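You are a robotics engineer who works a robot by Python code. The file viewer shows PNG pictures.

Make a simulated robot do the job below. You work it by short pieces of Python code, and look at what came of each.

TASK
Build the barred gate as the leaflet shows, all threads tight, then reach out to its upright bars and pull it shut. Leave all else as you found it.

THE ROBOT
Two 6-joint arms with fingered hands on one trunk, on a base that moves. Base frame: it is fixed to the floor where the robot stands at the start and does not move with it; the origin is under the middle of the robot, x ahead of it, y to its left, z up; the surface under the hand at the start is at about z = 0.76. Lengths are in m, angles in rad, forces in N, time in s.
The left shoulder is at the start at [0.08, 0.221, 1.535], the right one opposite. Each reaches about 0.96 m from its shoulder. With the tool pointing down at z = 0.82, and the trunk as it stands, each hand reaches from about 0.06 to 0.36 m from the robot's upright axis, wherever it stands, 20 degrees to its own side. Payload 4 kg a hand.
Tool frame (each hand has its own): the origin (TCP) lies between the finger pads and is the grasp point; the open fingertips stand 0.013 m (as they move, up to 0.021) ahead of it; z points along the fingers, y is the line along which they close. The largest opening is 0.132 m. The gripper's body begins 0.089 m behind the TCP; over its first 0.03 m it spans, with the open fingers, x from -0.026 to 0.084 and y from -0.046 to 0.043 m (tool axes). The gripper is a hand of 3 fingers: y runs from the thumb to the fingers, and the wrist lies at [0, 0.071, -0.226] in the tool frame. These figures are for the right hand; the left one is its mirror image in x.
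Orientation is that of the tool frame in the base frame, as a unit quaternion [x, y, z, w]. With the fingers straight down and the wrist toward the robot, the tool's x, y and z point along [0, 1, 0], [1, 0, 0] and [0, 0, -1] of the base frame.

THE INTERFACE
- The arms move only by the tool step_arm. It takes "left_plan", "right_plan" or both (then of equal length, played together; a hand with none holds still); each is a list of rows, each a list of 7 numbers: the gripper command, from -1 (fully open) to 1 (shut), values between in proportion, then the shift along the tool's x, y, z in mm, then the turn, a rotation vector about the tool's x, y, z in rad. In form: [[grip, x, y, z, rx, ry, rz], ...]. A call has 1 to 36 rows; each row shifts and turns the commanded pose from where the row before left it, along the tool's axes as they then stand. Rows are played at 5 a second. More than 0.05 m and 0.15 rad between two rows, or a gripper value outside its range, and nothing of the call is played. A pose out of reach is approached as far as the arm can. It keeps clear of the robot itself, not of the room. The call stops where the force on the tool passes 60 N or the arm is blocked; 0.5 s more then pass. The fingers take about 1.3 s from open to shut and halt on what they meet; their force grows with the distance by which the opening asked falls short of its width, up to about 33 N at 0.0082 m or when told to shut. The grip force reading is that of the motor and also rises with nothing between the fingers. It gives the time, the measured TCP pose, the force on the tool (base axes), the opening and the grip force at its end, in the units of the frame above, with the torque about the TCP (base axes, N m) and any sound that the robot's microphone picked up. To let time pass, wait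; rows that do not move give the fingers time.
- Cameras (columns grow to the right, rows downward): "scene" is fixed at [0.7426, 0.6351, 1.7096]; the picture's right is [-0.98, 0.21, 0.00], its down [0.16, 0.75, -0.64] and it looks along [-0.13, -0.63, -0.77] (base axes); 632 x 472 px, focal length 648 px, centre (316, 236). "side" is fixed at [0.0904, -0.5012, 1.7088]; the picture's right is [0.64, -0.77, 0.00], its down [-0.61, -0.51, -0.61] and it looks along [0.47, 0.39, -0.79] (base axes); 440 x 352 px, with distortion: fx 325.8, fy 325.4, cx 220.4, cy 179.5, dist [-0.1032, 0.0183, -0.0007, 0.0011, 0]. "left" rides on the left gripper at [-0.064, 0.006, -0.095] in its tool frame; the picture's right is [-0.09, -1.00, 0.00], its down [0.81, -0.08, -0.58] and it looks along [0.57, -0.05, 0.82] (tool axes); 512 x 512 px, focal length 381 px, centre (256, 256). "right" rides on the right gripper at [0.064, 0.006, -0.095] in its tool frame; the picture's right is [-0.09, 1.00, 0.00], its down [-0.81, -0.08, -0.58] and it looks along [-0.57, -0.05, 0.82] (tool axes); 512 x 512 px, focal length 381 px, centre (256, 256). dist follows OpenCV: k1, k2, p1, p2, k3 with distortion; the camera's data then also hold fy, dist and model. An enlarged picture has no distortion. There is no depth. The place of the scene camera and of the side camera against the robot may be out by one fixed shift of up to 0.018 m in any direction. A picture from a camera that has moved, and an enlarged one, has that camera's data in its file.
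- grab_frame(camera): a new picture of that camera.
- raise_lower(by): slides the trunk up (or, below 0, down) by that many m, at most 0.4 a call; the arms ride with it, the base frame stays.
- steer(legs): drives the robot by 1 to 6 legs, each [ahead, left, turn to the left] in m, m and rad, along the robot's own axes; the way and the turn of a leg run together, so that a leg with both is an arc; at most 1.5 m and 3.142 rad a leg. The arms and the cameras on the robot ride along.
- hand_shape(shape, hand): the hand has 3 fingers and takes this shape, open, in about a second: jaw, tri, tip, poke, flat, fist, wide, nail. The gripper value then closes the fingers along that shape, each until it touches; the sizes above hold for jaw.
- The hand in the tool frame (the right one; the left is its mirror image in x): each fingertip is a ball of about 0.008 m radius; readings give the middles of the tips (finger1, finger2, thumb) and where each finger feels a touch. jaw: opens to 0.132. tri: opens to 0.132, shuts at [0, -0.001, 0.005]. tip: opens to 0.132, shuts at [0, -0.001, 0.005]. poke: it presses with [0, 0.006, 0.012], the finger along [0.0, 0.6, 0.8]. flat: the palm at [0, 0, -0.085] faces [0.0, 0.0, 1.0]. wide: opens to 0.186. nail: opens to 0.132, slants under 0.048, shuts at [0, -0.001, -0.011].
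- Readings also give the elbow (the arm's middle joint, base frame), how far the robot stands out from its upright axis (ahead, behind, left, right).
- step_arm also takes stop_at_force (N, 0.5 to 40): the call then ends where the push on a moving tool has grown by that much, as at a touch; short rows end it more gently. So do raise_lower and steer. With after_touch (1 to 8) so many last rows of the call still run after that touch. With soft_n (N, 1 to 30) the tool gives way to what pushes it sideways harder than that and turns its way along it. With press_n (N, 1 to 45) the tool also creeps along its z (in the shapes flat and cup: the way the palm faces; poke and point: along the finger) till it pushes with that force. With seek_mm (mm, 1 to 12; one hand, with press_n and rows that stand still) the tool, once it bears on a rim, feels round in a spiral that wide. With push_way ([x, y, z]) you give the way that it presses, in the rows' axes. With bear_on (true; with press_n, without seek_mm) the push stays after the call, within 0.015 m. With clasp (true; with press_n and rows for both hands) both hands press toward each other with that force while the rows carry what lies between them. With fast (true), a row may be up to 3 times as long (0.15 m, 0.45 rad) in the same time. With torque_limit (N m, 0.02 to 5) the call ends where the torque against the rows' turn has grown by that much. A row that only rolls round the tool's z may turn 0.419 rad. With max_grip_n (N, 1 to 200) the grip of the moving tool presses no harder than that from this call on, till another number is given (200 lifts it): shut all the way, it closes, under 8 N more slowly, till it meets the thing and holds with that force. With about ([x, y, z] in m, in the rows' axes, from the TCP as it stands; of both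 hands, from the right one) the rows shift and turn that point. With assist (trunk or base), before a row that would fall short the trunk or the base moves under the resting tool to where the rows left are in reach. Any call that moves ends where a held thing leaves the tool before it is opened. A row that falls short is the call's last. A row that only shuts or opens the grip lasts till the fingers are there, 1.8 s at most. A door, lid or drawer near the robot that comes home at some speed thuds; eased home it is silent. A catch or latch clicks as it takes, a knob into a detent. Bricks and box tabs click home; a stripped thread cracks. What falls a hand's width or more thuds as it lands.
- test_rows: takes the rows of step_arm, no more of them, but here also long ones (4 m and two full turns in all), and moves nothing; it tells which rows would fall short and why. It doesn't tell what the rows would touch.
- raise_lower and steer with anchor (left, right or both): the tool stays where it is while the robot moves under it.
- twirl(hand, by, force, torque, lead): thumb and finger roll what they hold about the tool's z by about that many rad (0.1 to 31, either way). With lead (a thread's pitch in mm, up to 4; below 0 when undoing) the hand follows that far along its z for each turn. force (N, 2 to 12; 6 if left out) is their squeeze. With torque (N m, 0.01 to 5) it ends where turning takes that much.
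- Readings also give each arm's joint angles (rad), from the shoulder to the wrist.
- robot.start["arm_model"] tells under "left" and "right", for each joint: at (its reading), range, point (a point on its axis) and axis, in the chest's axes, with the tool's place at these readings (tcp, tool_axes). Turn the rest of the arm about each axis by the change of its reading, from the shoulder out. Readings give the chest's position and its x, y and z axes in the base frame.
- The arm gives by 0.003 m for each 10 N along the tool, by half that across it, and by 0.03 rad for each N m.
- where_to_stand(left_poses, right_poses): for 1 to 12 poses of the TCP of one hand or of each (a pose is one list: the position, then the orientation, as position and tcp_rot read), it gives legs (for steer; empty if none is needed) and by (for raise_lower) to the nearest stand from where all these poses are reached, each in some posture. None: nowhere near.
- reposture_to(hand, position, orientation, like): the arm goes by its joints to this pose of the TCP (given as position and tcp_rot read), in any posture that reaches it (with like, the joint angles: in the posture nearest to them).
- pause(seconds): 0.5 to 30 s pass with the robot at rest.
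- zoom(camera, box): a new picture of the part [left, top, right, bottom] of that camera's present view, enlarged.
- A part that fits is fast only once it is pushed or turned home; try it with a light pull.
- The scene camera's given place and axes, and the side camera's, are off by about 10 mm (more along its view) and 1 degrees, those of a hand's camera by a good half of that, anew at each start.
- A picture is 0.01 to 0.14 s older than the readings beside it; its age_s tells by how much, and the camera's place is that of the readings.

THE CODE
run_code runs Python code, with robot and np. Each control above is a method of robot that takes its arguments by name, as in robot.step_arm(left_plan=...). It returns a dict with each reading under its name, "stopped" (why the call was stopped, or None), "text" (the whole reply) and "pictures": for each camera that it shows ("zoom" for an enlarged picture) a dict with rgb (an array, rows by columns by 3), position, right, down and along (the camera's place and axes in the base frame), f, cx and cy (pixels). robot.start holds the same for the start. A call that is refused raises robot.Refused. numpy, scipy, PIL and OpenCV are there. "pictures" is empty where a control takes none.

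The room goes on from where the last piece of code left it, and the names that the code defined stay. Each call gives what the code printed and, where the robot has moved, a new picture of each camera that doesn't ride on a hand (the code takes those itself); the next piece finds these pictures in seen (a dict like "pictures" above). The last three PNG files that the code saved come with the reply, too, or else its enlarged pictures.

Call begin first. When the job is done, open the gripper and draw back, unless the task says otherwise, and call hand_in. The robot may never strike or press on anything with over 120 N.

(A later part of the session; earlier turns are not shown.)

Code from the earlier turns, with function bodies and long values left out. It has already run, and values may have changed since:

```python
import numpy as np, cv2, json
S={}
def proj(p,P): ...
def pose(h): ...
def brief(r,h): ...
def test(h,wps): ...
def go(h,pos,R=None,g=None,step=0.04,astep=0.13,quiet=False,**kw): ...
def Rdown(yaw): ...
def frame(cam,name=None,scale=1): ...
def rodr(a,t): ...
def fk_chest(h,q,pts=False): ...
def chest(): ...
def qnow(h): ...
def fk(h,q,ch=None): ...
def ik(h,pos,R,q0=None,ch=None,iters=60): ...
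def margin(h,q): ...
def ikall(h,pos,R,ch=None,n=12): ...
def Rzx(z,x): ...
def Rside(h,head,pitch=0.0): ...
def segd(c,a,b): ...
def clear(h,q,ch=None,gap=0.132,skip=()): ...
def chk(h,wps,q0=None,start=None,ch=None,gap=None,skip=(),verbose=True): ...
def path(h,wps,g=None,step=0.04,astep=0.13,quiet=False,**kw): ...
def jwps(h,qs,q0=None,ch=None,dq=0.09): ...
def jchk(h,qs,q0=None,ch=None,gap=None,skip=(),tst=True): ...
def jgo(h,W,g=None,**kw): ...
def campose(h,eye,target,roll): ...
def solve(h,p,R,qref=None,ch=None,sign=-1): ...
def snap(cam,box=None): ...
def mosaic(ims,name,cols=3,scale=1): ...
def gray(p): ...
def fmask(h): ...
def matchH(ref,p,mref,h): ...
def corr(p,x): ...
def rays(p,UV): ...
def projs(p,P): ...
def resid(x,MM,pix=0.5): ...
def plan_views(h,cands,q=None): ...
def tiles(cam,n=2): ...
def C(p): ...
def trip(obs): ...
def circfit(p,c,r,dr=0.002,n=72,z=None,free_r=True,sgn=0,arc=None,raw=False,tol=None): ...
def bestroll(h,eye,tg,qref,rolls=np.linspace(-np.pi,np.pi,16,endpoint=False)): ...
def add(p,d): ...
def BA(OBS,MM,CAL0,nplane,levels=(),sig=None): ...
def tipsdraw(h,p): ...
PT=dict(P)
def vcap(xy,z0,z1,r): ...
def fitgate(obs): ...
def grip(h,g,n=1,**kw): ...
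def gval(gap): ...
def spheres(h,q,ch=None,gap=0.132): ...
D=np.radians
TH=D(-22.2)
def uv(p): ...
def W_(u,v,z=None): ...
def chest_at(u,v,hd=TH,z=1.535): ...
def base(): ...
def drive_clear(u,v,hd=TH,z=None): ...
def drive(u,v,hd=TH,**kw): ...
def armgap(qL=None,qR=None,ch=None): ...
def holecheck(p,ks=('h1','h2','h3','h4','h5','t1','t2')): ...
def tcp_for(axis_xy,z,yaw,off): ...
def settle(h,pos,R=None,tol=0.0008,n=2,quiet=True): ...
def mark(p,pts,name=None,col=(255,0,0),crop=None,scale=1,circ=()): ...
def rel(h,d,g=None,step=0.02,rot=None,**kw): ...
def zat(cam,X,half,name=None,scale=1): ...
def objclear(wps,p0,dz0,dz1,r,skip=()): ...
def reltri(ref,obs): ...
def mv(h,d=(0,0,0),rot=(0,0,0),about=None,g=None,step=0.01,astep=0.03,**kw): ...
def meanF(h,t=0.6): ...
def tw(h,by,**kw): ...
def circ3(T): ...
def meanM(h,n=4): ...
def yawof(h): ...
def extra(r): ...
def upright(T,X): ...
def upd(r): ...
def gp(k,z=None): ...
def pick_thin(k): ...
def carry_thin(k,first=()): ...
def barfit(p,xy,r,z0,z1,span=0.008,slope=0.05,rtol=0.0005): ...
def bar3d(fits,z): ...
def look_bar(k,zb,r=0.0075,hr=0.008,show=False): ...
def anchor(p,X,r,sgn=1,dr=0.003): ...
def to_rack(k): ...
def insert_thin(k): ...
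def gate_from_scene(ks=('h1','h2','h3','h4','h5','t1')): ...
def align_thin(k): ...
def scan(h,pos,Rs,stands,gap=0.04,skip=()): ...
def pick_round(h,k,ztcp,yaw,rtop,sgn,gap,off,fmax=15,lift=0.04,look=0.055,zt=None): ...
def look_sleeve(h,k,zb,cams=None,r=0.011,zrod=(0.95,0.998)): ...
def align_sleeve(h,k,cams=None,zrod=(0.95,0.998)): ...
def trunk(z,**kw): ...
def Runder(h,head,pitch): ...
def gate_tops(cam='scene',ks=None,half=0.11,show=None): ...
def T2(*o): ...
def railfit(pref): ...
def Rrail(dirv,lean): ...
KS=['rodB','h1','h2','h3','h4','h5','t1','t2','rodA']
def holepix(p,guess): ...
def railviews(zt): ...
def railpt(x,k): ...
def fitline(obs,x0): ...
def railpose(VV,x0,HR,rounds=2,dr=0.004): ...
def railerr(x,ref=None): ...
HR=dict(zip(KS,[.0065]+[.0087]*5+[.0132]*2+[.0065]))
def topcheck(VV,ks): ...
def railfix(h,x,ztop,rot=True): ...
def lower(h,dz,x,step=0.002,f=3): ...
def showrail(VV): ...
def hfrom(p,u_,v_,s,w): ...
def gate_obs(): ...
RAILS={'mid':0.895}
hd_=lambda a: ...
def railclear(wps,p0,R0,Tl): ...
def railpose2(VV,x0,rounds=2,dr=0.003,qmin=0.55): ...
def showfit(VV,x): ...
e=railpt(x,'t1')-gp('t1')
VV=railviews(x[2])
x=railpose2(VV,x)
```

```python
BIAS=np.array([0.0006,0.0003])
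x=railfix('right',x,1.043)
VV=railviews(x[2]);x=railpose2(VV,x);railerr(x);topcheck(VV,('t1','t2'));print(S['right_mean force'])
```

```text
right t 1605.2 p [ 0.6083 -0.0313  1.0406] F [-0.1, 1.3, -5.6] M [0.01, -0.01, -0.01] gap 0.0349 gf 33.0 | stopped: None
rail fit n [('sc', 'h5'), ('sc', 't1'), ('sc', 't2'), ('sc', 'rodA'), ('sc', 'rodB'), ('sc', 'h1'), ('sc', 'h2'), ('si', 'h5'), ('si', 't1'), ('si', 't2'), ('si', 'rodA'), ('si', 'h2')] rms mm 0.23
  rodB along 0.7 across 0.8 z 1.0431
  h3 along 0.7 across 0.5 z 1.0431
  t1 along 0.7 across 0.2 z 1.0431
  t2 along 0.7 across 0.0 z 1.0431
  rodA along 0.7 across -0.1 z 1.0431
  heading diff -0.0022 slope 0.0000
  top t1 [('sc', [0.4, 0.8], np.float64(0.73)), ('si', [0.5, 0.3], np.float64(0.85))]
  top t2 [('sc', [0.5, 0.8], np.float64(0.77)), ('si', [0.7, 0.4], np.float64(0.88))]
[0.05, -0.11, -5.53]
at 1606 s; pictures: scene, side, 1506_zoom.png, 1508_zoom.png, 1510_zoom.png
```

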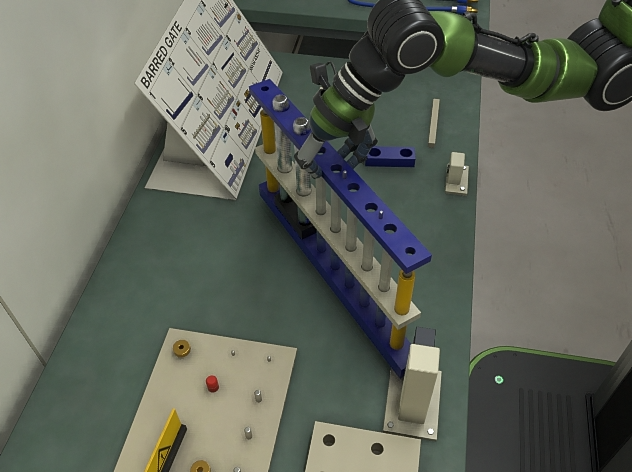

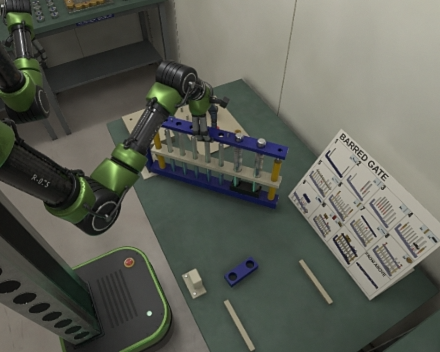

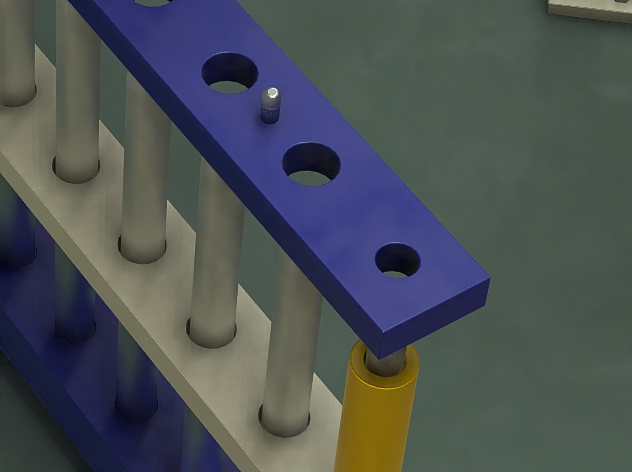

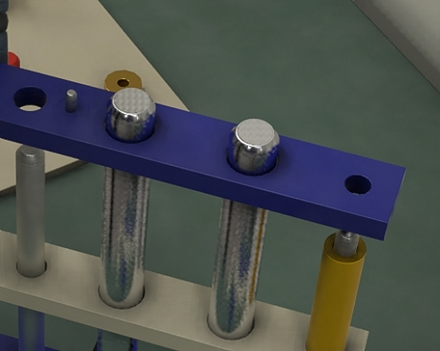

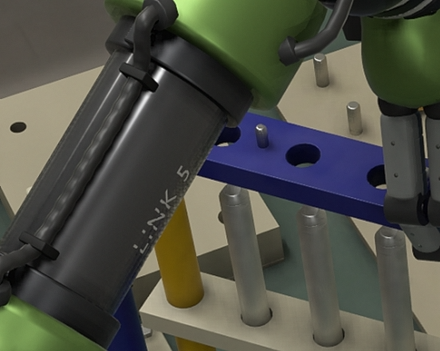

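```python
x,r=lower('right',-0.018,x)
VV=railviews(x[2]);x=railpose2(VV,x);railerr(x)
if not r['stopped']:
    x,r=lower('right',-0.022,x,step=0.0015,f=4)
    VV=railviews(x[2]);x=railpose2(VV,x);railerr(x)
showrail(VV)
```

```text
right t 1607.9 p [ 0.607  -0.0309  1.0225] F [0.5, 0.6, -5.2] M [0.0, -0.01, 0.02] gap 0.0349 gf 33.1 | stopped: None
  F [0.32, 0.39, -5.35] M [0.03, 0.01, 0.02]
rail fit n [('sc', 'h5'), ('sc', 't1'), ('sc', 't2'), ('sc', 'rodA'), ('sc', 'rodB'), ('sc', 'h1'), ('sc', 'h2'), ('si', 'h5'), ('si', 't1'), ('si', 't2'), ('si', 'rodA'), ('si', 'h2'), ('si', 'h3')] rms mm 0.26
  rodB along 0.1 across -1.1 z 1.0240
  h3 along 0.1 across -0.8 z 1.0247
  t1 along 0.1 across -0.4 z 1.0255
  t2 along 0.1 across -0.2 z 1.0258
  rodA along 0.1 across -0.1 z 1.0261
  heading diff 0.0025 slope 0.0052
right t 1611.9 p [ 0.6066 -0.0304  1.0051] F [-0.8, -0.3, -2.5] M [-0.02, 0.01, 0.05] gap 0.0355 gf 33.5 | stopped: stopped in row 15 (right hand): the force on the tool changed by as much as was asked; the commanded pose now lies on the row's line, as far along as the tool got
  F [-0.39, -0.82, -3.18] M [0.02, -0.04, 0.03]
rail fit n [('sc', 't1'), ('sc', 't2'), ('sc', 'rodA'), ('sc', 'rodB'), ('sc', 'h1'), ('sc', 'h2'), ('si', 'h5'), ('si', 't1'), ('si', 't2'), ('si', 'rodA'), ('si', 'h2')] rms mm 0.25
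  rodB along -0.0 across -0.3 z 1.0067
  h3 along -0.0 across -0.1 z 1.0071
  t1 along -0.0 across 0.1 z 1.0076
  t2 along -0.0 across 0.2 z 1.0078
  rodA along -0.0 across 0.3 z 1.0079
  heading diff 0.0016 slope 0.0031
at 1612 s; pictures: scene, side, m.png
```

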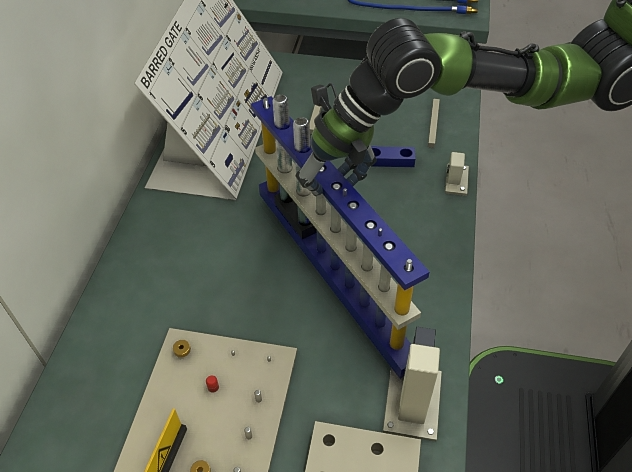

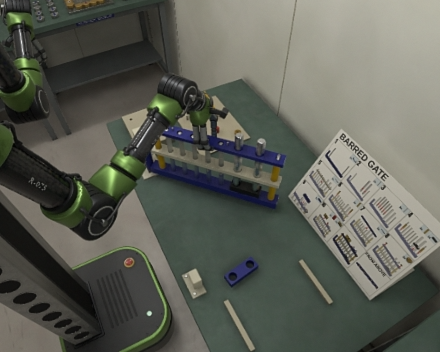

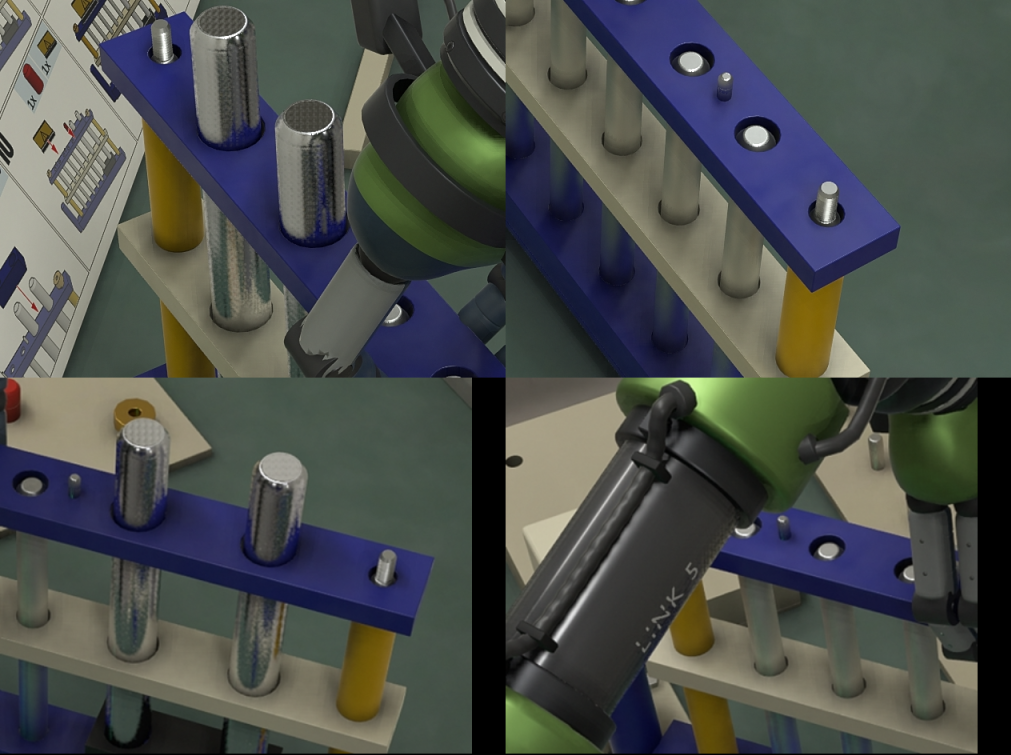

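```python
grip('right',gval(0.056),n=3)
r=mv('right',[0,0,0.09],step=0.012,stop_at_force=5)
RAILS['top']=0.995;gate_obs()
r=path('right',[(W_(0.47,0.0,1.12),Rdown(D(-160)))],step=0.03)
VV=railviews(1.007);x=railpose2(VV,x);railerr(x);showrail(VV)
```

```text
right t 1614.0 p [ 0.6068 -0.0304  1.0053] F [0.5, 0.6, 0.8] M [0.02, -0.01, 0.01] gap 0.0558 gf 0.1 | stopped: None
right t 1618.1 p [ 0.6074 -0.0311  1.0952] F [-0.6, 0.6, 0.3] M [0.0, -0.02, 0.0] gap 0.0558 gf 0.0 | stopped: None
right t 1620.2 p [ 0.4352 -0.179   1.1217] F [-0.3, -0.1, 0.1] M [-0.01, -0.05, 0.0] gap 0.0558 gf 0.1 | stopped: None
   err mm [ 0.0408 -1.4148  1.7   ] ang 0.0045
rail fit n [('sc', 'h5'), ('sc', 't1'), ('sc', 't2'), ('sc', 'rodA'), ('sc', 'rodB'), ('sc', 'h1'), ('sc', 'h2'), ('si', 't2'), ('si', 'rodA')] rms mm 0.12
  rodB along 0.2 across -0.7 z 1.0060
  h3 along 0.2 across -0.4 z 1.0066
  t1 along 0.2 across -0.1 z 1.0073
  t2 along 0.2 across 0.0 z 1.0076
  rodA along 0.2 across 0.1 z 1.0079
  heading diff 0.0020 slope 0.0046
at 1620 s; pictures: scene, side, m.png
```

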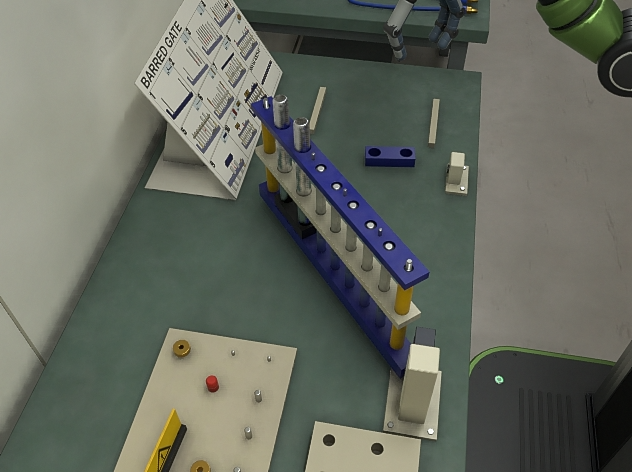

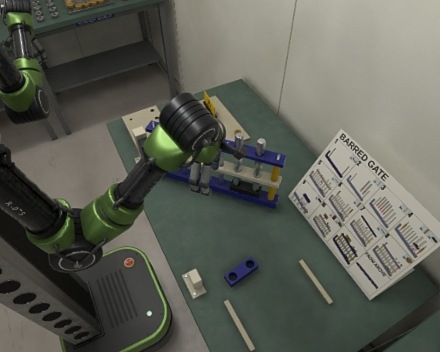

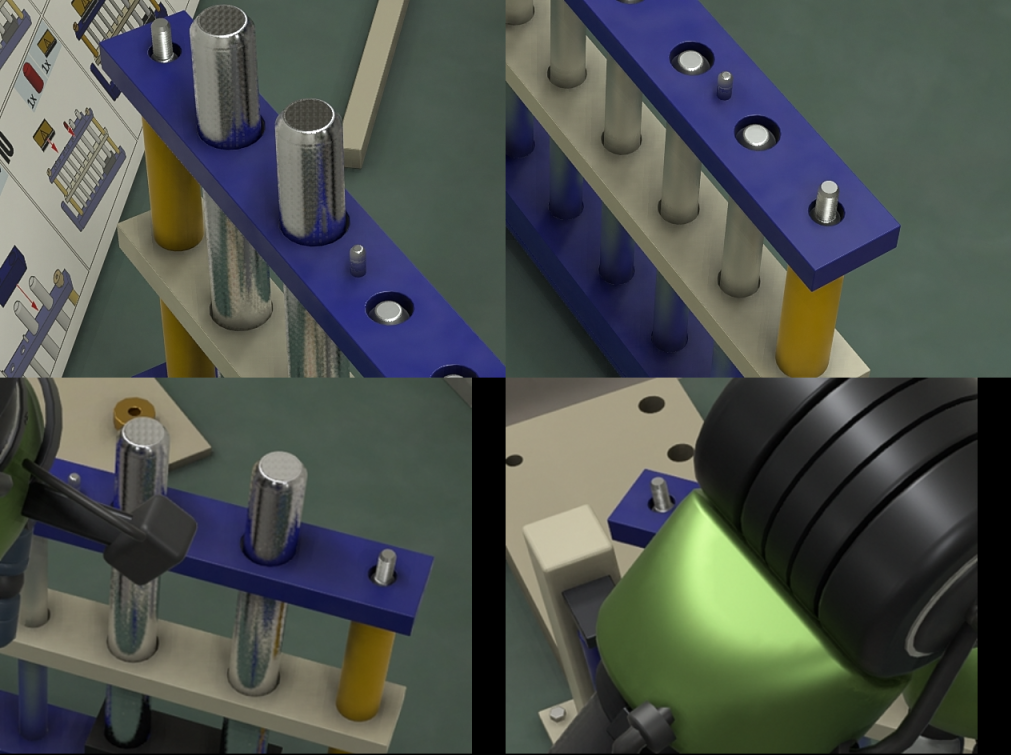

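```python
def best_stands(h,poses,gap=0.04,skip=(),us=(0.0,0.04,0.08,0.11),vs=(0.0,0.1,0.2,0.3,0.4),hs=(0,),zs=(1.45,1.5,1.55),qref=None,top=8):
    res=[]
    for u_ in us:
      for v_ in vs:
        for hd in hs:
          for z in zs:
            ch=chest_at(u_,v_,TH+D(hd),z);q=qref;m=9;c=(9,None);ok=True;Qs=[]
            for pos,R in poses:
                q2,e=ik(h,pos,R,q,ch)
                if e>1e-3 or q2[4]>0 or q2[1]<-0.38:ok=False;break
                q=q2;Qs.append(q);m=min(m,margin(h,q),q[2]-0.3);c=min(c,clear(h,q,ch,gap,skip))
            if ok:res.append((round(min(m,c[0]*12),2),(u_,v_,hd,z),round(m,2),c,np.round(Qs[0],2),np.round(Qs[-1],2)))
    res.sort(key=lambda r:-r[0])
    for r in res[:top]:print('  ',r)
    return res
qref=np.array([0.1,0.5,1.0,-0.5,-1.0,-2.2])
for k in('nut1','nut2'):
  for yaw in(-170,-140,-110):
    print(k,yaw);best_stands('left',[(np.r_[PT[k][:2],z],Rdown(D(yaw))) for z in(0.785,0.85)],skip=('table',),qref=qref,top=3)
print('rodA');best_stands('left',[(gp('rodA',1.02),Rdown(D(y))) for y in(-110,-135,-160,-185,-210)],skip=('rodA','top','gt2','slA2'),qref=qref,vs=(-0.2,-0.1,0,0.1));
```

```text
nut1 -170
   (0.22, (0.11, 0.2, 0, 1.45), np.float64(0.42), (0.018, 'elbow-rodB'), array([-0.11,  0.54,  0.72, -0.6 , -0.78, -2.14]), array([-0.11,  0.46,  1.05, -0.5 , -1.  , -2.31]))
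   (np.float64(0.21), (0.11, 0.3, 0, 1.45), np.float64(0.21), (0.052, 'elbow-rodB'), array([-0.29,  0.66,  0.51, -0.73, -0.81, -1.87]), array([-0.29,  0.54,  0.93, -0.59, -1.05, -2.1 ]))
   (0.17, (0.11, 0.0, 0, 1.45), np.float64(0.28), (0.014, 'elbow-top'), array([ 0.25,  0.62,  0.58, -0.37, -0.56, -2.58]), array([ 0.25,  0.52,  0.96, -0.27, -0.83, -2.72]))
nut1 -140
   (np.float64(0.14), (0.11, 0.1, 0, 1.45), np.float64(0.14), (0.029, 'elbow-top'), array([ 0.03,  0.69,  0.44, -0.78, -0.92, -1.66]), array([ 0.03,  0.55,  0.9 , -0.66, -1.16, -1.91]))
   (np.float64(-0.06), (0.11, 0.2, 0, 1.45), np.float64(-0.06), (0.043, 'elbow-rodB'), array([-0.15,  0.8 ,  0.24, -0.83, -0.96, -1.44]), array([-0.15,  0.58,  0.86, -0.69, -1.26, -1.75]))
nut1 -110
nut2 -170
   (-0.11, (0.0, 0.3, 0, 1.45), np.float64(0.24), (-0.009, 'th-sign'), array([ 0.05,  0.64,  0.54, -0.56, -0.63, -2.26]), array([ 0.05,  0.53,  0.94, -0.42, -0.89, -2.46]))
   (-0.11, (0.0, 0.4, 0, 1.45), np.float64(0.18), (-0.009, 'th-sign'), array([-0.13,  0.68,  0.48, -0.68, -0.71, -2.02]), array([-0.13,  0.54,  0.92, -0.52, -0.96, -2.25]))
   (-0.11, (0.04, 0.1, 0, 1.45), 0.07, (-0.009, 'th-sign'), array([ 0.41,  0.7 ,  0.43, -0.22, -0.45, -2.83]), array([ 0.41,  0.55,  0.9 , -0.14, -0.77, -2.93]))
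nut2 -140
   (0.14, (0.04, 0.2, 0, 1.45), np.float64(0.29), (0.012, 'th-sign'), array([ 0.19,  0.61,  0.59, -0.72, -0.87, -1.86]), array([ 0.19,  0.51,  0.97, -0.6 , -1.09, -2.06]))
   (0.14, (0.04, 0.3, 0, 1.45), np.float64(0.39), (0.012, 'th-sign'), array([ 0.  ,  0.56,  0.69, -0.73, -1.02, -1.74]), array([ 0.  ,  0.48,  1.03, -0.65, -1.21, -1.92]))
   (0.14, (0.04, 0.4, 0, 1.45), np.float64(0.3), (0.012, 'th-sign'), array([-0.18,  0.61,  0.6 , -0.75, -1.1 , -1.56]), array([-0.18,  0.51,  0.98, -0.69, -1.31, -1.75]))
nut2 -110
   (0.14, (0.08, 0.2, 0, 1.45), np.float64(0.35), (0.012, 'f-signb'), array([ 0.17,  0.58,  0.65, -0.74, -1.23, -1.45]), array([ 0.17,  0.49,  1.01, -0.7 , -1.43, -1.63]))
   (0.14, (0.08, 0.3, 0, 1.45), np.float64(0.43), (0.012, 'f-signb'), array([-0.01,  0.54,  0.73, -0.71, -1.37, -1.34]), array([-0.01,  0.46,  1.05, -0.7 , -1.56, -1.5 ]))
   (0.14, (0.08, 0.4, 0, 1.45), np.float64(0.33), (0.012, 'f-signb'), array([-0.19,  0.59,  0.63, -0.68, -1.45, -1.17]), array([-0.19,  0.5 ,  0.99, -0.68, -1.66, -1.34]))
rodA
   (np.float64(0.13), (0.04, 0.1, 0, 1.45), np.float64(0.13), (0.05, 'f-gt1'), array([-0.52,  1.07,  0.43, -0.6 , -1.87, -1.08]), array([-0.47,  0.62,  1.29, -0.22, -1.25, -2.81]))
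   (0.11, (0.11, 0.1, 0, 1.55), 0.11, (0.05, 'f-gt1'), array([-0.58,  0.77,  0.73, -0.58, -1.89, -1.03]), array([-0.53,  0.39,  1.36, -0.27, -1.11, -2.71]))
   (0.08, (0.08, 0.1, 0, 1.5), 0.08, (0.05, 'f-gt1'), array([-0.55,  0.87,  0.69, -0.6 , -1.93, -1.09]), array([-0.5 ,  0.49,  1.36, -0.25, -1.2 , -2.77]))
   (0.07, (0.08, 0, 0, 1.55), 0.07, (0.05, 'f-gt1'), array([-0.41,  0.67,  0.9 , -0.65, -1.86, -1.22]), array([-0.33,  0.35,  1.42, -0.14, -1.09, -2.93]))
   (0.07, (0.11, 0, 0, 1.55), 0.07, (0.05, 'f-gt1'), array([-0.43,  0.57,  1.08, -0.66, -1.93, -1.25]), array([-0.35,  0.28,  1.53, -0.15, -1.13, -2.92]))
   (0.05, (0.04, 0, 0, 1.55), 0.05, (0.05, 'f-gt1'), array([-0.39,  0.87,  0.54, -0.63, -1.71, -1.14]), array([-0.3 ,  0.47,  1.25, -0.12, -1.03, -2.95]))
   (0.03, (0.04, 0, 0, 1.5), 0.03, (0.05, 'f-gt1'), array([-0.39,  0.82,  0.79, -0.66, -1.87, -1.26]), array([-0.3 ,  0.48,  1.37, -0.11, -1.17, -2.97]))
   (0.03, (0.08, 0, 0, 1.5), 0.03, (0.05, 'f-gt1'), array([-0.41,  0.67,  1.06, -0.68, -1.98, -1.32]), array([-0.33,  0.38,  1.53, -0.13, -1.23, -2.95]))
at 1620 s; pictures: none, as the robot has not moved
```

```python
print({k:v for k,v in S.items() if 'stand' in k or 'ahead' in k})
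qp=np.array([0.1,0.5,1.0,0.5,-1.0,2.2])
kw=dict(skip=('table',),us=(0.06,0.11,0.15),vs=(0.1,0.2,0.3),zs=(1.46,1.5,1.54),top=2)
for k in('nut1','nut2','red'):
  for yaw in(-170,-140,170,140,113,90):
    print(k,yaw);best_stands('left',[(np.r_[PT[k][:2],z],Rdown(D(yaw))) for z in(0.785,0.85)],qref=qref if yaw<0 else qp,**kw)
```

```text
{'stands out': [0.504, 0.29, 0.721, 0.305]}
nut1 -170
   (np.float64(0.5), (0.15, 0.3, 0, 1.46), np.float64(0.5), (0.046, 'elbow-rodB'), array([-0.31,  0.48,  0.8 , -0.67, -0.91, -1.94]), array([-0.31,  0.4 ,  1.11, -0.58, -1.1 , -2.11]))
   (np.float64(0.38), (0.15, 0.2, 0, 1.5), np.float64(0.38), (0.036, 'elbow-rodB'), array([-0.12,  0.47,  0.68, -0.68, -0.7 , -2.03]), array([-0.12,  0.36,  1.06, -0.53, -0.92, -2.24]))
nut1 -140
   (0.34, (0.15, 0.2, 0, 1.46), np.float64(0.43), (0.028, 'elbow-rodB'), array([-0.16,  0.52,  0.73, -0.74, -1.12, -1.61]), array([-0.16,  0.43,  1.06, -0.68, -1.31, -1.78]))
   (np.float64(0.16), (0.15, 0.3, 0, 1.46), np.float64(0.16), (0.065, 'elbow-rodB'), array([-0.34,  0.67,  0.46, -0.77, -1.15, -1.38]), array([-0.34,  0.53,  0.92, -0.7 , -1.38, -1.6 ]))
nut1 170
nut1 140
   (0.35, (0.15, 0.1, 0, 1.5), np.float64(0.39), (0.029, 'elbow-rodB'), array([ 0.2 ,  0.46,  0.69,  0.58, -0.61,  2.24]), array([ 0.2 ,  0.36,  1.06,  0.44, -0.84,  2.44]))
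   (0.3, (0.15, 0.2, 0, 1.5), 0.3, (0.045, 'elbow-rodB'), array([-0.  ,  0.42,  0.77,  0.39, -0.55,  2.57]), array([-0.  ,  0.32,  1.11,  0.28, -0.79,  2.7 ]))
nut1 113
   (np.float64(0.57), (0.15, 0.3, 0, 1.46), np.float64(0.57), (0.057, 'f-sign'), array([-0.14,  0.43,  0.87,  0.57, -0.8 ,  2.21]), array([-0.14,  0.37,  1.16,  0.48, -1.  ,  2.35]))
   (0.52, (0.15, 0.2, 0, 1.46), np.float64(0.6), (0.043, 'elbow-rodB'), array([ 0.05,  0.42,  0.9 ,  0.65, -0.92,  2.01]), array([ 0.05,  0.36,  1.18,  0.56, -1.1 ,  2.16]))
nut1 90
   (np.float64(0.42), (0.15, 0.2, 0, 1.46), np.float64(0.42), (0.056, 'f-sign'), array([ 0.08,  0.52,  0.72,  0.75, -1.13,  1.59]), array([ 0.08,  0.44,  1.06,  0.69, -1.32,  1.76]))
   (np.float64(0.41), (0.15, 0.3, 0, 1.46), np.float64(0.41), (0.056, 'f-sign'), array([-0.11,  0.53,  0.71,  0.73, -1.01,  1.73]), array([-0.11,  0.44,  1.05,  0.65, -1.2 ,  1.92]))
nut2 -170
   (-0.11, (0.06, 0.1, 0, 1.46), 0.05, (-0.009, 'th-sign'), array([ 0.43,  0.6 ,  0.58, -0.18, -0.5 , -2.88]), array([ 0.43,  0.49,  0.97, -0.12, -0.78, -2.95]))
   (-0.11, (0.06, 0.2, 0, 1.46), 0.27, (-0.009, 'th-sign'), array([ 0.25,  0.44,  0.86, -0.33, -0.66, -2.63]), array([ 0.25,  0.38,  1.15, -0.26, -0.88, -2.73]))
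nut2 -140
   (0.14, (0.06, 0.2, 0, 1.46), np.float64(0.41), (0.012, 'th-sign'), array([ 0.19,  0.53,  0.71, -0.7 , -0.89, -1.89]), array([ 0.19,  0.45,  1.05, -0.6 , -1.09, -2.08]))
   (0.14, (0.06, 0.3, 0, 1.46), np.float64(0.48), (0.012, 'th-sign'), array([ 0.  ,  0.49,  0.78, -0.72, -1.03, -1.75]), array([ 0.  ,  0.41,  1.1 , -0.65, -1.22, -1.92]))
nut2 170
   (-0.2, (0.11, 0.1, 0, 1.5), 0.3, (-0.017, 'th-sign'), array([ 0.52,  0.49,  0.65,  0.41, -0.5 ,  2.54]), array([ 0.52,  0.37,  1.04,  0.28, -0.76,  2.7 ]))
   (-0.22, (0.06, 0.1, 0, 1.46), 0.23, (-0.018, 'th-sign'), array([ 0.47,  0.61,  0.56,  0.34, -0.52,  2.65]), array([ 0.47,  0.5 ,  0.96,  0.23, -0.8 ,  2.78]))
nut2 140
   (-0.22, (0.06, 0.2, 0, 1.46), np.float64(0.49), (-0.018, 'th-sign'), array([ 0.36,  0.48,  0.79,  0.6 , -0.79,  2.14]), array([ 0.36,  0.41,  1.1 ,  0.5 , -1.  ,  2.3 ]))
   (-0.22, (0.06, 0.2, 0, 1.5), np.float64(0.09), (-0.018, 'th-sign'), array([ 0.36,  0.63,  0.39,  0.79, -0.6 ,  1.89]), array([ 0.36,  0.45,  0.93,  0.55, -0.87,  2.22]))
nut2 113
   (-0.1, (0.06, 0.2, 0, 1.46), np.float64(0.23), (-0.008, 'th-sign'), array([ 0.4 ,  0.63,  0.53,  0.77, -1.02,  1.59]), array([ 0.4 ,  0.51,  0.95,  0.68, -1.24,  1.8 ]))
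   (-0.1, (0.06, 0.3, 0, 1.46), np.float64(0.52), (-0.008, 'th-sign'), array([ 0.22,  0.47,  0.82,  0.7 , -0.99,  1.83]), array([ 0.22,  0.4 ,  1.12,  0.63, -1.18,  1.99]))
nut2 90
   (0.11, (0.06, 0.3, 0, 1.46), np.float64(0.29), (0.009, 'th-sign'), array([ 0.24,  0.6 ,  0.59,  0.75, -1.19,  1.42]), array([ 0.24,  0.49,  0.98,  0.7 , -1.4 ,  1.62]))
   (0.11, (0.11, 0.2, 0, 1.46), np.float64(0.42), (0.009, 'th-sign'), array([ 0.45,  0.52,  0.72,  0.71, -1.36,  1.32]), array([ 0.45,  0.44,  1.05,  0.7 , -1.55,  1.48]))
red -170
   (0.3, (0.06, 0.3, 0, 1.46), np.float64(0.44), (0.025, 'th-sign'), array([-0.21,  0.51,  0.74, -0.65, -0.83, -2.03]), array([-0.2 ,  0.43,  1.07, -0.54, -1.03, -2.2 ]))
   (0.3, (0.11, 0.3, 0, 1.46), np.float64(0.75), (0.025, 'th-sign'), array([-0.23,  0.32,  1.05, -0.6 , -0.93, -2.09]), array([-0.23,  0.28,  1.3 , -0.53, -1.11, -2.23]))
red -140
   (0.05, (0.06, 0.1, 0, 1.46), np.float64(0.24), (0.004, 'th-sign'), array([ 0.12,  0.62,  0.54, -0.75, -0.88, -1.77]), array([ 0.12,  0.5 ,  0.95, -0.63, -1.1 , -1.99]))
   (0.05, (0.06, 0.2, 0, 1.46), np.float64(0.28), (0.004, 'th-sign'), array([-0.06,  0.6 ,  0.58, -0.76, -1.01, -1.63]), array([-0.06,  0.49,  0.97, -0.67, -1.22, -1.84]))
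red 170
red 140
   (0.38, (0.06, 0.2, 0, 1.46), 0.39, (0.032, 'cam-sign'), array([ 0.1 ,  0.44,  0.86,  0.42, -0.69,  2.49]), array([ 0.1 ,  0.38,  1.15,  0.33, -0.9 ,  2.61]))
   (0.38, (0.11, 0.2, 0, 1.5), 0.43, (0.032, 'cam-sign'), array([ 0.11,  0.31,  0.93,  0.46, -0.64,  2.44]), array([ 0.11,  0.24,  1.23,  0.36, -0.85,  2.57]))
red 113
   (0.41, (0.06, 0.3, 0, 1.46), np.float64(0.45), (0.034, 'f-signb'), array([-0.04,  0.51,  0.75,  0.64, -0.82,  2.06]), array([-0.04,  0.43,  1.08,  0.54, -1.02,  2.23]))
   (0.41, (0.11, 0.2, 0, 1.46), np.float64(0.72), (0.034, 'f-signb'), array([ 0.17,  0.33,  1.02,  0.66, -1.02,  1.94]), array([ 0.17,  0.29,  1.28,  0.6 , -1.19,  2.08]))
red 90
   (0.22, (0.11, 0.1, 0, 1.46), np.float64(0.37), (0.018, 'f-signb'), array([ 0.37,  0.55,  0.67,  0.73, -1.3 ,  1.35]), array([ 0.37,  0.46,  1.02,  0.7 , -1.5 ,  1.53]))
   (0.22, (0.11, 0.2, 0, 1.46), np.float64(0.58), (0.018, 'f-signb'), array([ 0.19,  0.43,  0.88,  0.73, -1.24,  1.55]), array([ 0.19,  0.37,  1.17,  0.69, -1.42,  1.7 ]))
at 1620 s; pictures: none, as the robot has not moved
```

```python
print(S['trunk travel left (down, up)'],chest()[0])
def yawrange(h,pos,ch,y0,qref,m0=0.08):
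    q,e=ik(h,pos,Rdown(D(y0)),qref,ch)
    if e>1e-3 or margin(h,q)<m0 or q[1]<-0.38 or q[4]>-0.35:return None
    out=[]
    for sg in(-1,1):
        qq=q;y=y0
        while abs(y-y0)<200:
            q2,e=ik(h,pos,Rdown(D(y+sg*5)),qq,ch)
            if e>1e-3 or margin(h,q2)<m0 or q2[1]<-0.38 or q2[2]<0.45 or q2[4]>-0.35 or np.abs(q2-qq).max()>0.3:break
            qq=q2;y+=sg*5
        out.append(y)
    return out
for rod,vs in(('rodB',(0.0,0.1,0.2,0.3)),('rodA',(0.0,0.1,0.2))):
  res=[]
  for u_ in(-0.05,0.0,0.05,0.1,0.15):
    for v_ in vs:
      for z in(1.53,1.58,1.63):
        yr=yawrange('left',gp(rod,1.02),chest_at(u_,v_,TH,z),-150,np.array([-0.2,0.2,1.6,-0.5,-1.3,-2.2]))
        if yr:res.append((yr[1]-yr[0],(u_,v_,z),yr))
  res.sort(reverse=True);print(rod,res[:12])
```

```text
[-0.754, 0.086] [0.1031 0.174  1.5008]
rodB [(100, (-0.05, 0.3, 1.63), [-215, -115]), (100, (-0.05, 0.1, 1.63), [-190, -90]), (100, (-0.05, 0.0, 1.63), [-175, -75]), (95, (0.05, 0.3, 1.63), [-220, -125]), (95, (0.05, 0.0, 1.63), [-170, -75]), (95, (0.0, 0.3, 1.63), [-215, -120]), (95, (0.0, 0.2, 1.63), [-205, -110]), (95, (0.0, 0.0, 1.63), [-170, -75]), (95, (-0.05, 0.2, 1.63), [-200, -105]), (90, (0.1, 0.3, 1.63), [-225, -135]), (90, (0.05, 0.2, 1.63), [-205, -115]), (90, (0.05, 0.1, 1.63), [-185, -95])]
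rodA [(120, (0.15, 0.1, 1.63), [-220, -100]), (115, (0.15, 0.2, 1.53), [-225, -110]), (115, (0.15, 0.0, 1.63), [-210, -95]), (115, (0.1, 0.0, 1.63), [-210, -95]), (115, (0.05, 0.0, 1.53), [-205, -90]), (110, (0.15, 0.1, 1.58), [-220, -110]), (110, (0.1, 0.0, 1.58), [-210, -100]), (105, (0.1, 0.1, 1.58), [-220, -115]), (105, (0.1, 0.1, 1.53), [-215, -110]), (95, (0.15, 0.2, 1.58), [-230, -135]), (95, (0.15, 0.0, 1.58), [-210, -115]), (90, (0.15, 0.1, 1.53), [-220, -130])]
at 1620 s; pictures: none, as the robot has not moved
```

```python
W,Q=jchk('right',[[1.6,-0.03,2.2,0.49,-1.6,2.56]]);r=jgo('right',W,quiet=True)
print(drive_clear(0.08,0.3,TH,1.47))
trunk(1.47);drive(0.08,0.3)
YN=D(-125)
q1=solve('left',np.r_[PT['nut2'][:2],0.95],Rdown(YN),qref=np.array([0,0.46,1.05,-0.7,-1.4,-1.7]));print(q1)
W,Q=jchk('left',[[0.6,0.2,1.9,-0.5,-1.5,-2.2],q1])
o=chk('left',[(tcp_for(PT['nut2'],0.785,YN,0.004),Rdown(YN))],q0=q1,start=W[-1],gap=0.04,skip=('table',))
```

```text
rows 17 clear (0.182, 'th-gt1', 0) min|q5| 1.6 end [-0.0096 -0.4345  1.0634]
every row is in reach
(0.224, 'upper-post', 'left')
chest [0.1021, 0.1745, 1.4731] None
base [ 0.1886  0.2438 -0.38  ] [0.0825 0.297 ] stopped None
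[-0.0073  0.4148  1.3453 -0.6762 -1.5792 -1.8625]
rows 19 clear (0.107, 'f-sign', 18) min|q5| 1.49 end [0.8675 0.277  0.95  ]
every row is in reach
  err 0.0001 margin 0.47 jump 0.14 minq5 1.13 clear (0.023, 'f-signb') q [-0.    0.55  0.63 -0.76 -1.13 -1.48]
at 1628 s; pictures: scene, side
```

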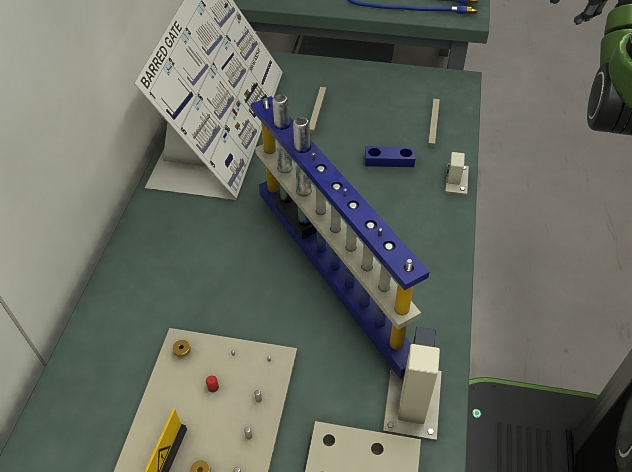

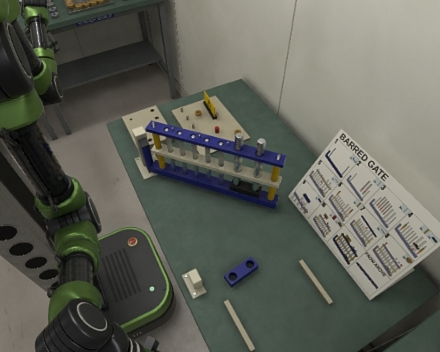

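```python
r=jgo('left',W,g=gval(0.042))
tp=tcp_for(PT['nut2'],0.785,YN,0.004)
go('left',tp+[0,0,0.055],Rdown(YN),step=0.02,quiet=True);settle('left',tp+[0,0,0.055],Rdown(YN));upd(robot.pause(seconds=0.5))
z=zat('left',PT['nut2'],0.025)
c,rr,q=circfit(z,PT['nut2'],0.013,dr=0.003,sgn=0);print((c-PT['nut2'])*1000,rr*2000,q)
c2,rr2,q2=circfit(z,PT['nut2'],0.0035,dr=0.0015,sgn=1);print((c2-PT['nut2'])*1000,rr2*2000,q2)
mosaic([z,mark(z,[c],circ=[(c,rr),(c2,rr2)]),snap('left')],'a.png');print(S['left_fingertips'],S['left_shape'])
```

```text
left t 1632.3 p [0.8726 0.2781 0.948 ] F [-0.4, -0.8, 0.1] M [0.05, 0.04, -0.01] gap 0.0403 gf 0.1 | stopped: None
   err mm [ 5.1116  1.1369 -1.964 ] ang 0.004
settled err [-0.3 -0.8  0.5] [ 0.0007 -0.0044 -0.0029]
[-0.6885 -0.2836  0.    ] 26.86278433614841 0.6805555555555556
[-1.0226 -0.0895  0.    ] 8.72865918340736 1.0
[[-0.0119, 0.0285, 0.0047], [0.0121, 0.0291, 0.0054], [0.0004, -0.0307, 0.0051]] tip
at 1636 s; pictures: scene, side, a.png
```

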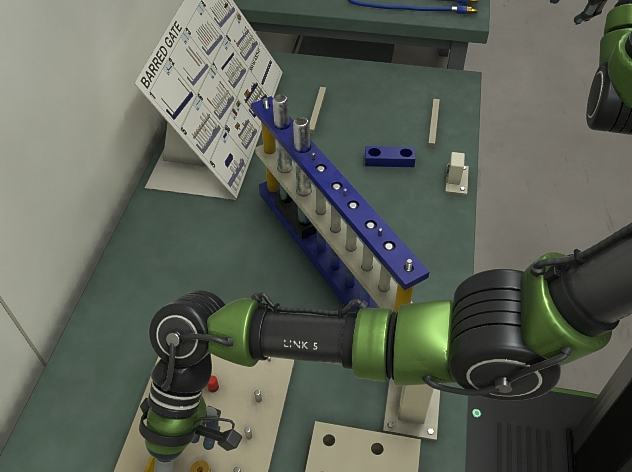

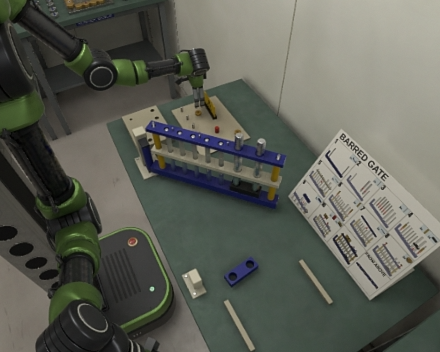

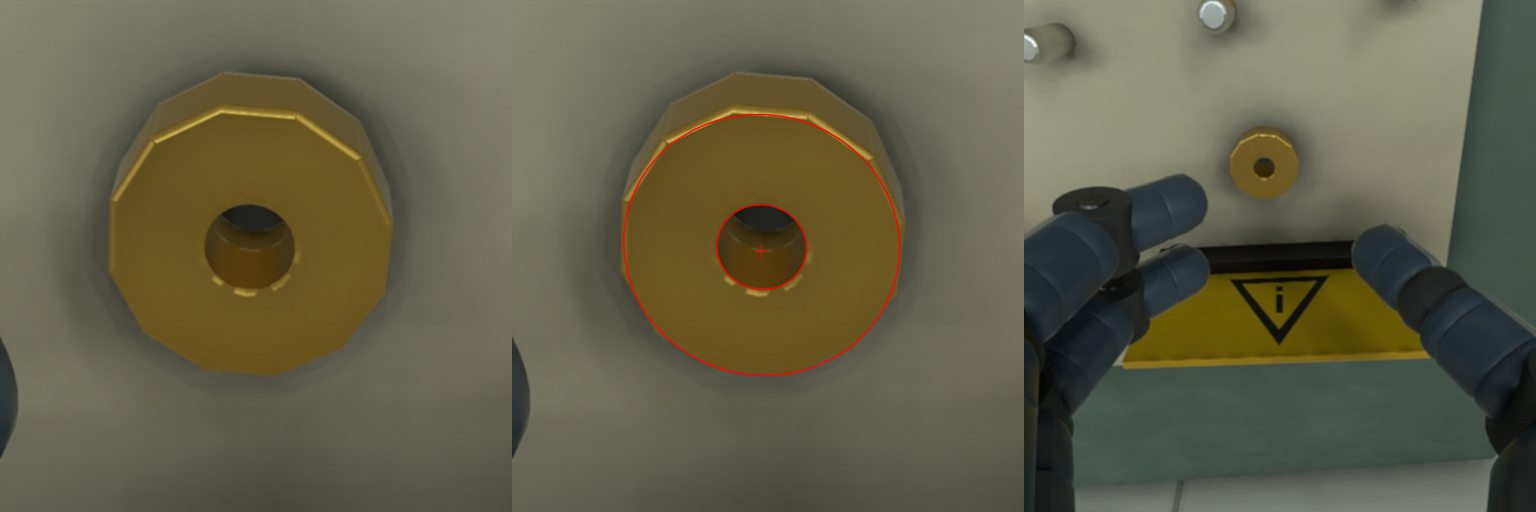

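```python
def pick_nut(k,yaw,c2):
    tp=tcp_for(PT[k]+0.7*(c2-PT[k]),0.7845,yaw,0.003)
    r=go('left',tp+[0,0,0.015],Rdown(yaw),step=0.008,stop_at_force=4,quiet=True);assert not r['stopped']
    settle('left',tp+[0,0,0.015],Rdown(yaw))
    r=go('left',tp,Rdown(yaw),step=0.003,stop_at_force=3)
    return tp
tp=pick_nut('nut2',YN,c2)
p,R=pose('left');print([np.round(p+R.apply(t),4) for t in S['left_fingertips']])
mosaic([zat('left',PT['nut2'],0.05),zat('side',PT['nut2'],0.05)],'a.png')
```

```text
settled err [ 0.5  0.3 -1. ] [ 0.0037  0.0051 -0.0029]
left t 1640.6 p [0.8687 0.2784 0.7839] F [-1.0, -0.3, 0.6] M [-0.01, 0.0, 0.01] gap 0.0403 gf 0.1 | stopped: None
   err mm [ 0.1706 -0.998  -0.6   ] ang 0.0081
[array([0.8425, 0.262 , 0.7793]), array([0.8617, 0.2476, 0.7786]), array([0.8868, 0.3032, 0.7787])]
at 1641 s; pictures: scene, side, a.png
```

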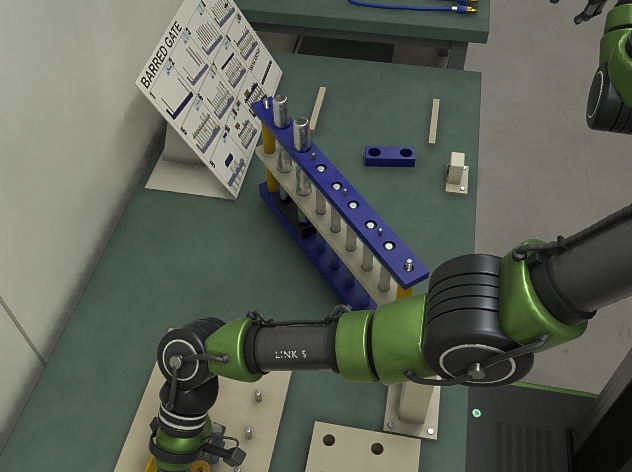

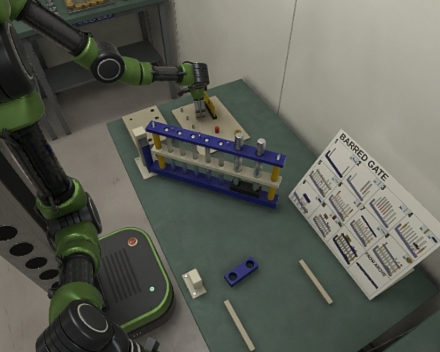

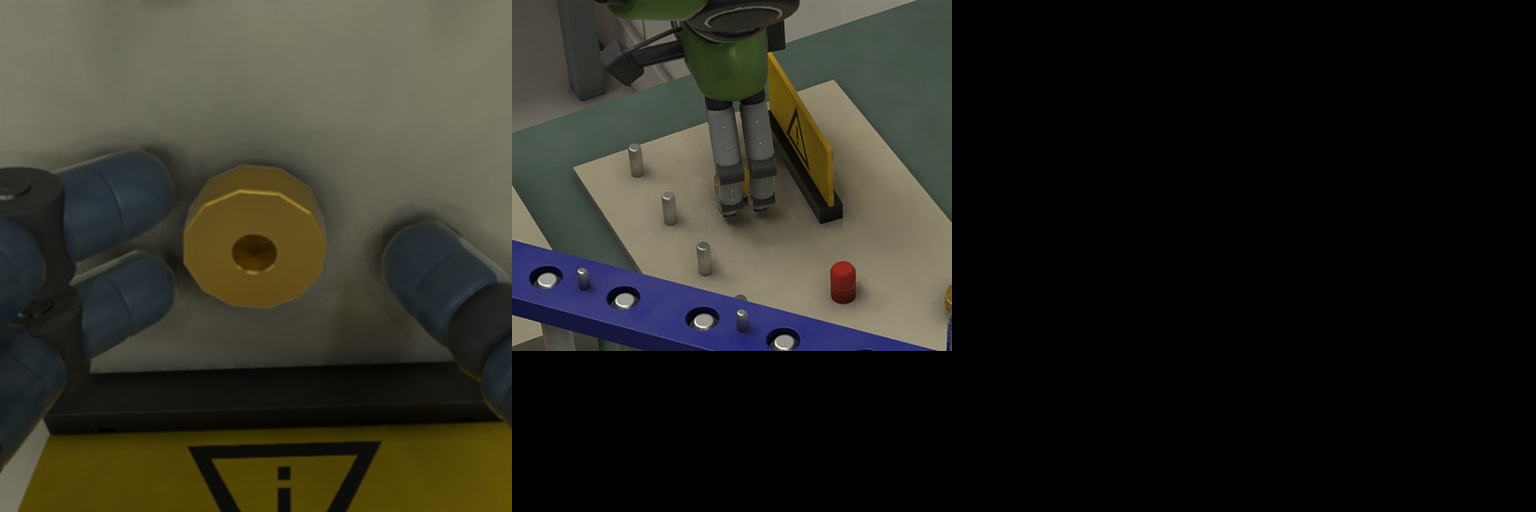

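```python
grip('left',1,n=4,max_grip_n=12);print(S['left_touch'],circ3(S['left_touch']) if len(S['left_touch'])==3 else '')
r=rel('left',[0,0,0.04],step=0.005,stop_at_force=8);print(meanF('left'),S['left_touch'])
p,R=pose('left');X=p+R.apply([0,0.003,0.0005])
z=zat('left',X,0.025);c2,rr2,q2=circfit(z,X,0.00436,dr=0.003,sgn=1);print(R.inv().apply(c2-p)*1000,rr2*2000,q2)
mosaic([mark(z,[c2],circ=[(c2,rr2)]),zat('side',X,0.03),zat('scene',X,0.03)],'a.png')
```

```text
left t 1642.3 p [0.8685 0.2785 0.7837] F [0.0, 0.3, 1.4] M [-0.03, 0.01, -0.01] gap 0.0171 gf 8.6 | stopped: None
[[-0.0084, 0.0155, 0.0049], [0.0063, 0.0142, 0.0046], [-0.0002, -0.0085, 0.0038]] (array([-0.002 ,  0.0043]), np.float64(0.01291515691354942))
left t 1644.5 p [0.8682 0.2789 0.8242] F [0.6, -0.2, -0.2] M [-0.02, 0.0, 0.0] gap 0.0171 gf 8.7 | stopped: None
[ 0.24  0.09 -0.34] [[-0.0085, 0.0147, 0.0052], [0.0075, 0.0133, 0.0043], [0.0, -0.0103, 0.0032]]
[-1.2139  1.3884  0.4911] 8.71081147874687 1.0
at 1645 s; pictures: scene, side, a.png
```

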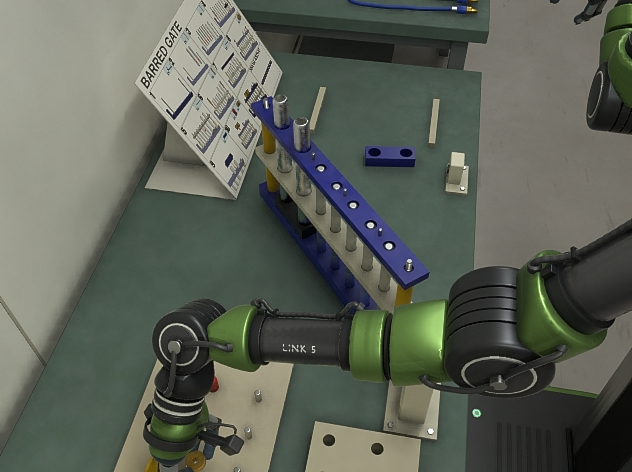

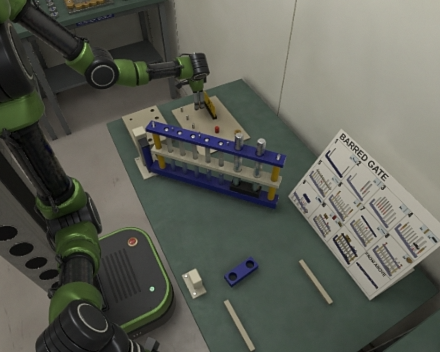

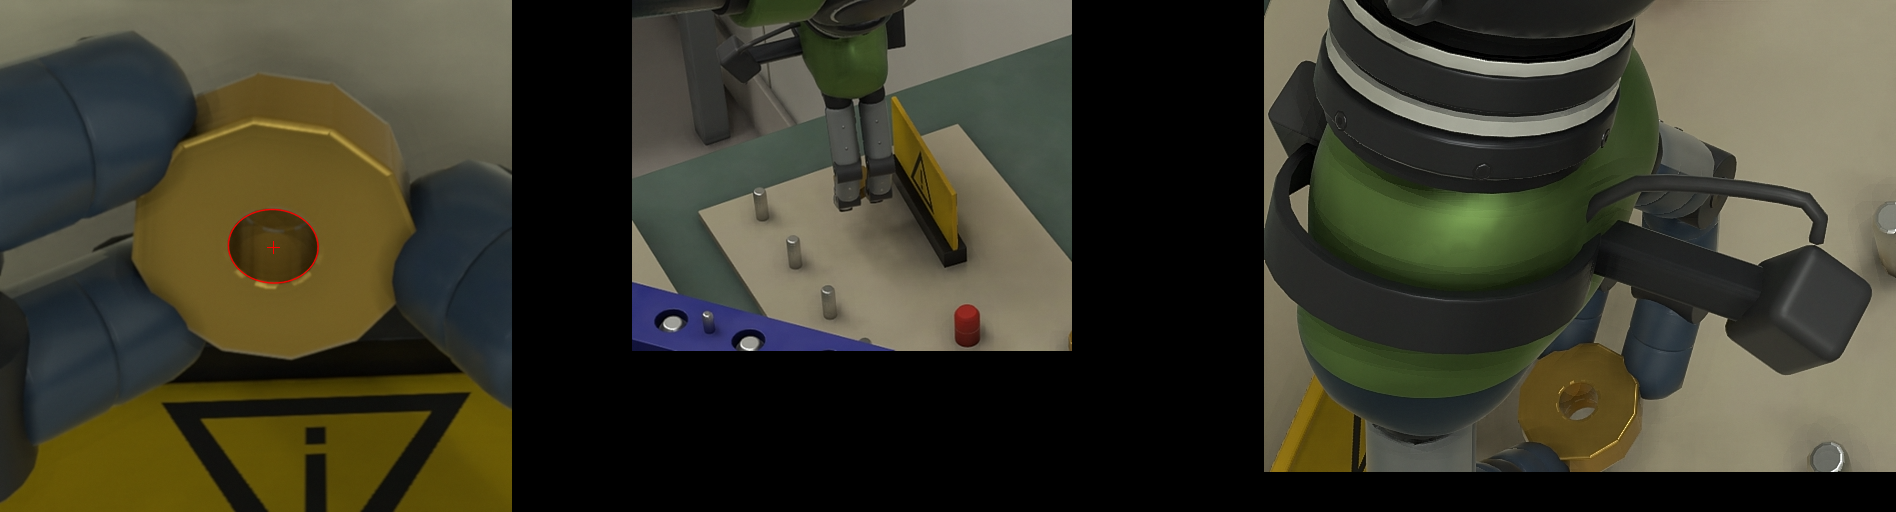

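```python
wps=[(np.r_[pose('left')[0][:2],0.95],Rdown(YN)),(np.r_[0.80,0.27,1.06],Rdown(D(-140)))]
o=chk('left',wps);r=path('left',wps,step=0.025)
for st in((0.0,0.2),(-0.05,0.2),(0.0,0.1),(-0.05,0.1),(-0.1,0.15)):
    print(st,[yawrange('left',gp('rodB',z),chest_at(st[0],st[1],TH,1.58),-150,np.array([-0.2,0.2,1.6,-0.5,-1.3,-2.2])) for z in(1.02,1.05)],drive_clear(st[0],st[1],TH,1.58))
```

```text
err 0.0000 margin 0.43 jump 0.07 minq5 1.32 clear (0.028, 'f-sign') q [-0.    0.41  1.36 -0.68 -1.58 -1.87]
  err 0.0000 margin 0.23 jump 0.09 minq5 1.61 clear (0.124, 'elbow-top') q [-0.06  0.29  1.86 -0.64 -1.78 -2.26]
left t 1648.0 p [0.8001 0.2684 1.061 ] F [0.1, -0.3, -0.3] M [-0.05, 0.03, -0.02] gap 0.018 gf 8.1 | stopped: None
   err mm [ 0.1 -1.6  1. ] ang 0.013
(0.0, 0.2) [[-200, -120], [-200, -125]] (0.131, 'elbow-rodB', 'left')
(-0.05, 0.2) [[-200, -115], [-200, -120]] (0.131, 'elbow-rodB', 'left')
(0.0, 0.1) [[-185, -105], [-185, -110]] (0.124, 'elbow-rodB', 'left')
(-0.05, 0.1) [[-185, -100], [-185, -110]] (0.126, 'elbow-rodB', 'left')
(-0.1, 0.15) [[-195, -105], [-190, -110]] (0.131, 'elbow-rodB', 'left')
at 1648 s; pictures: scene, side
```

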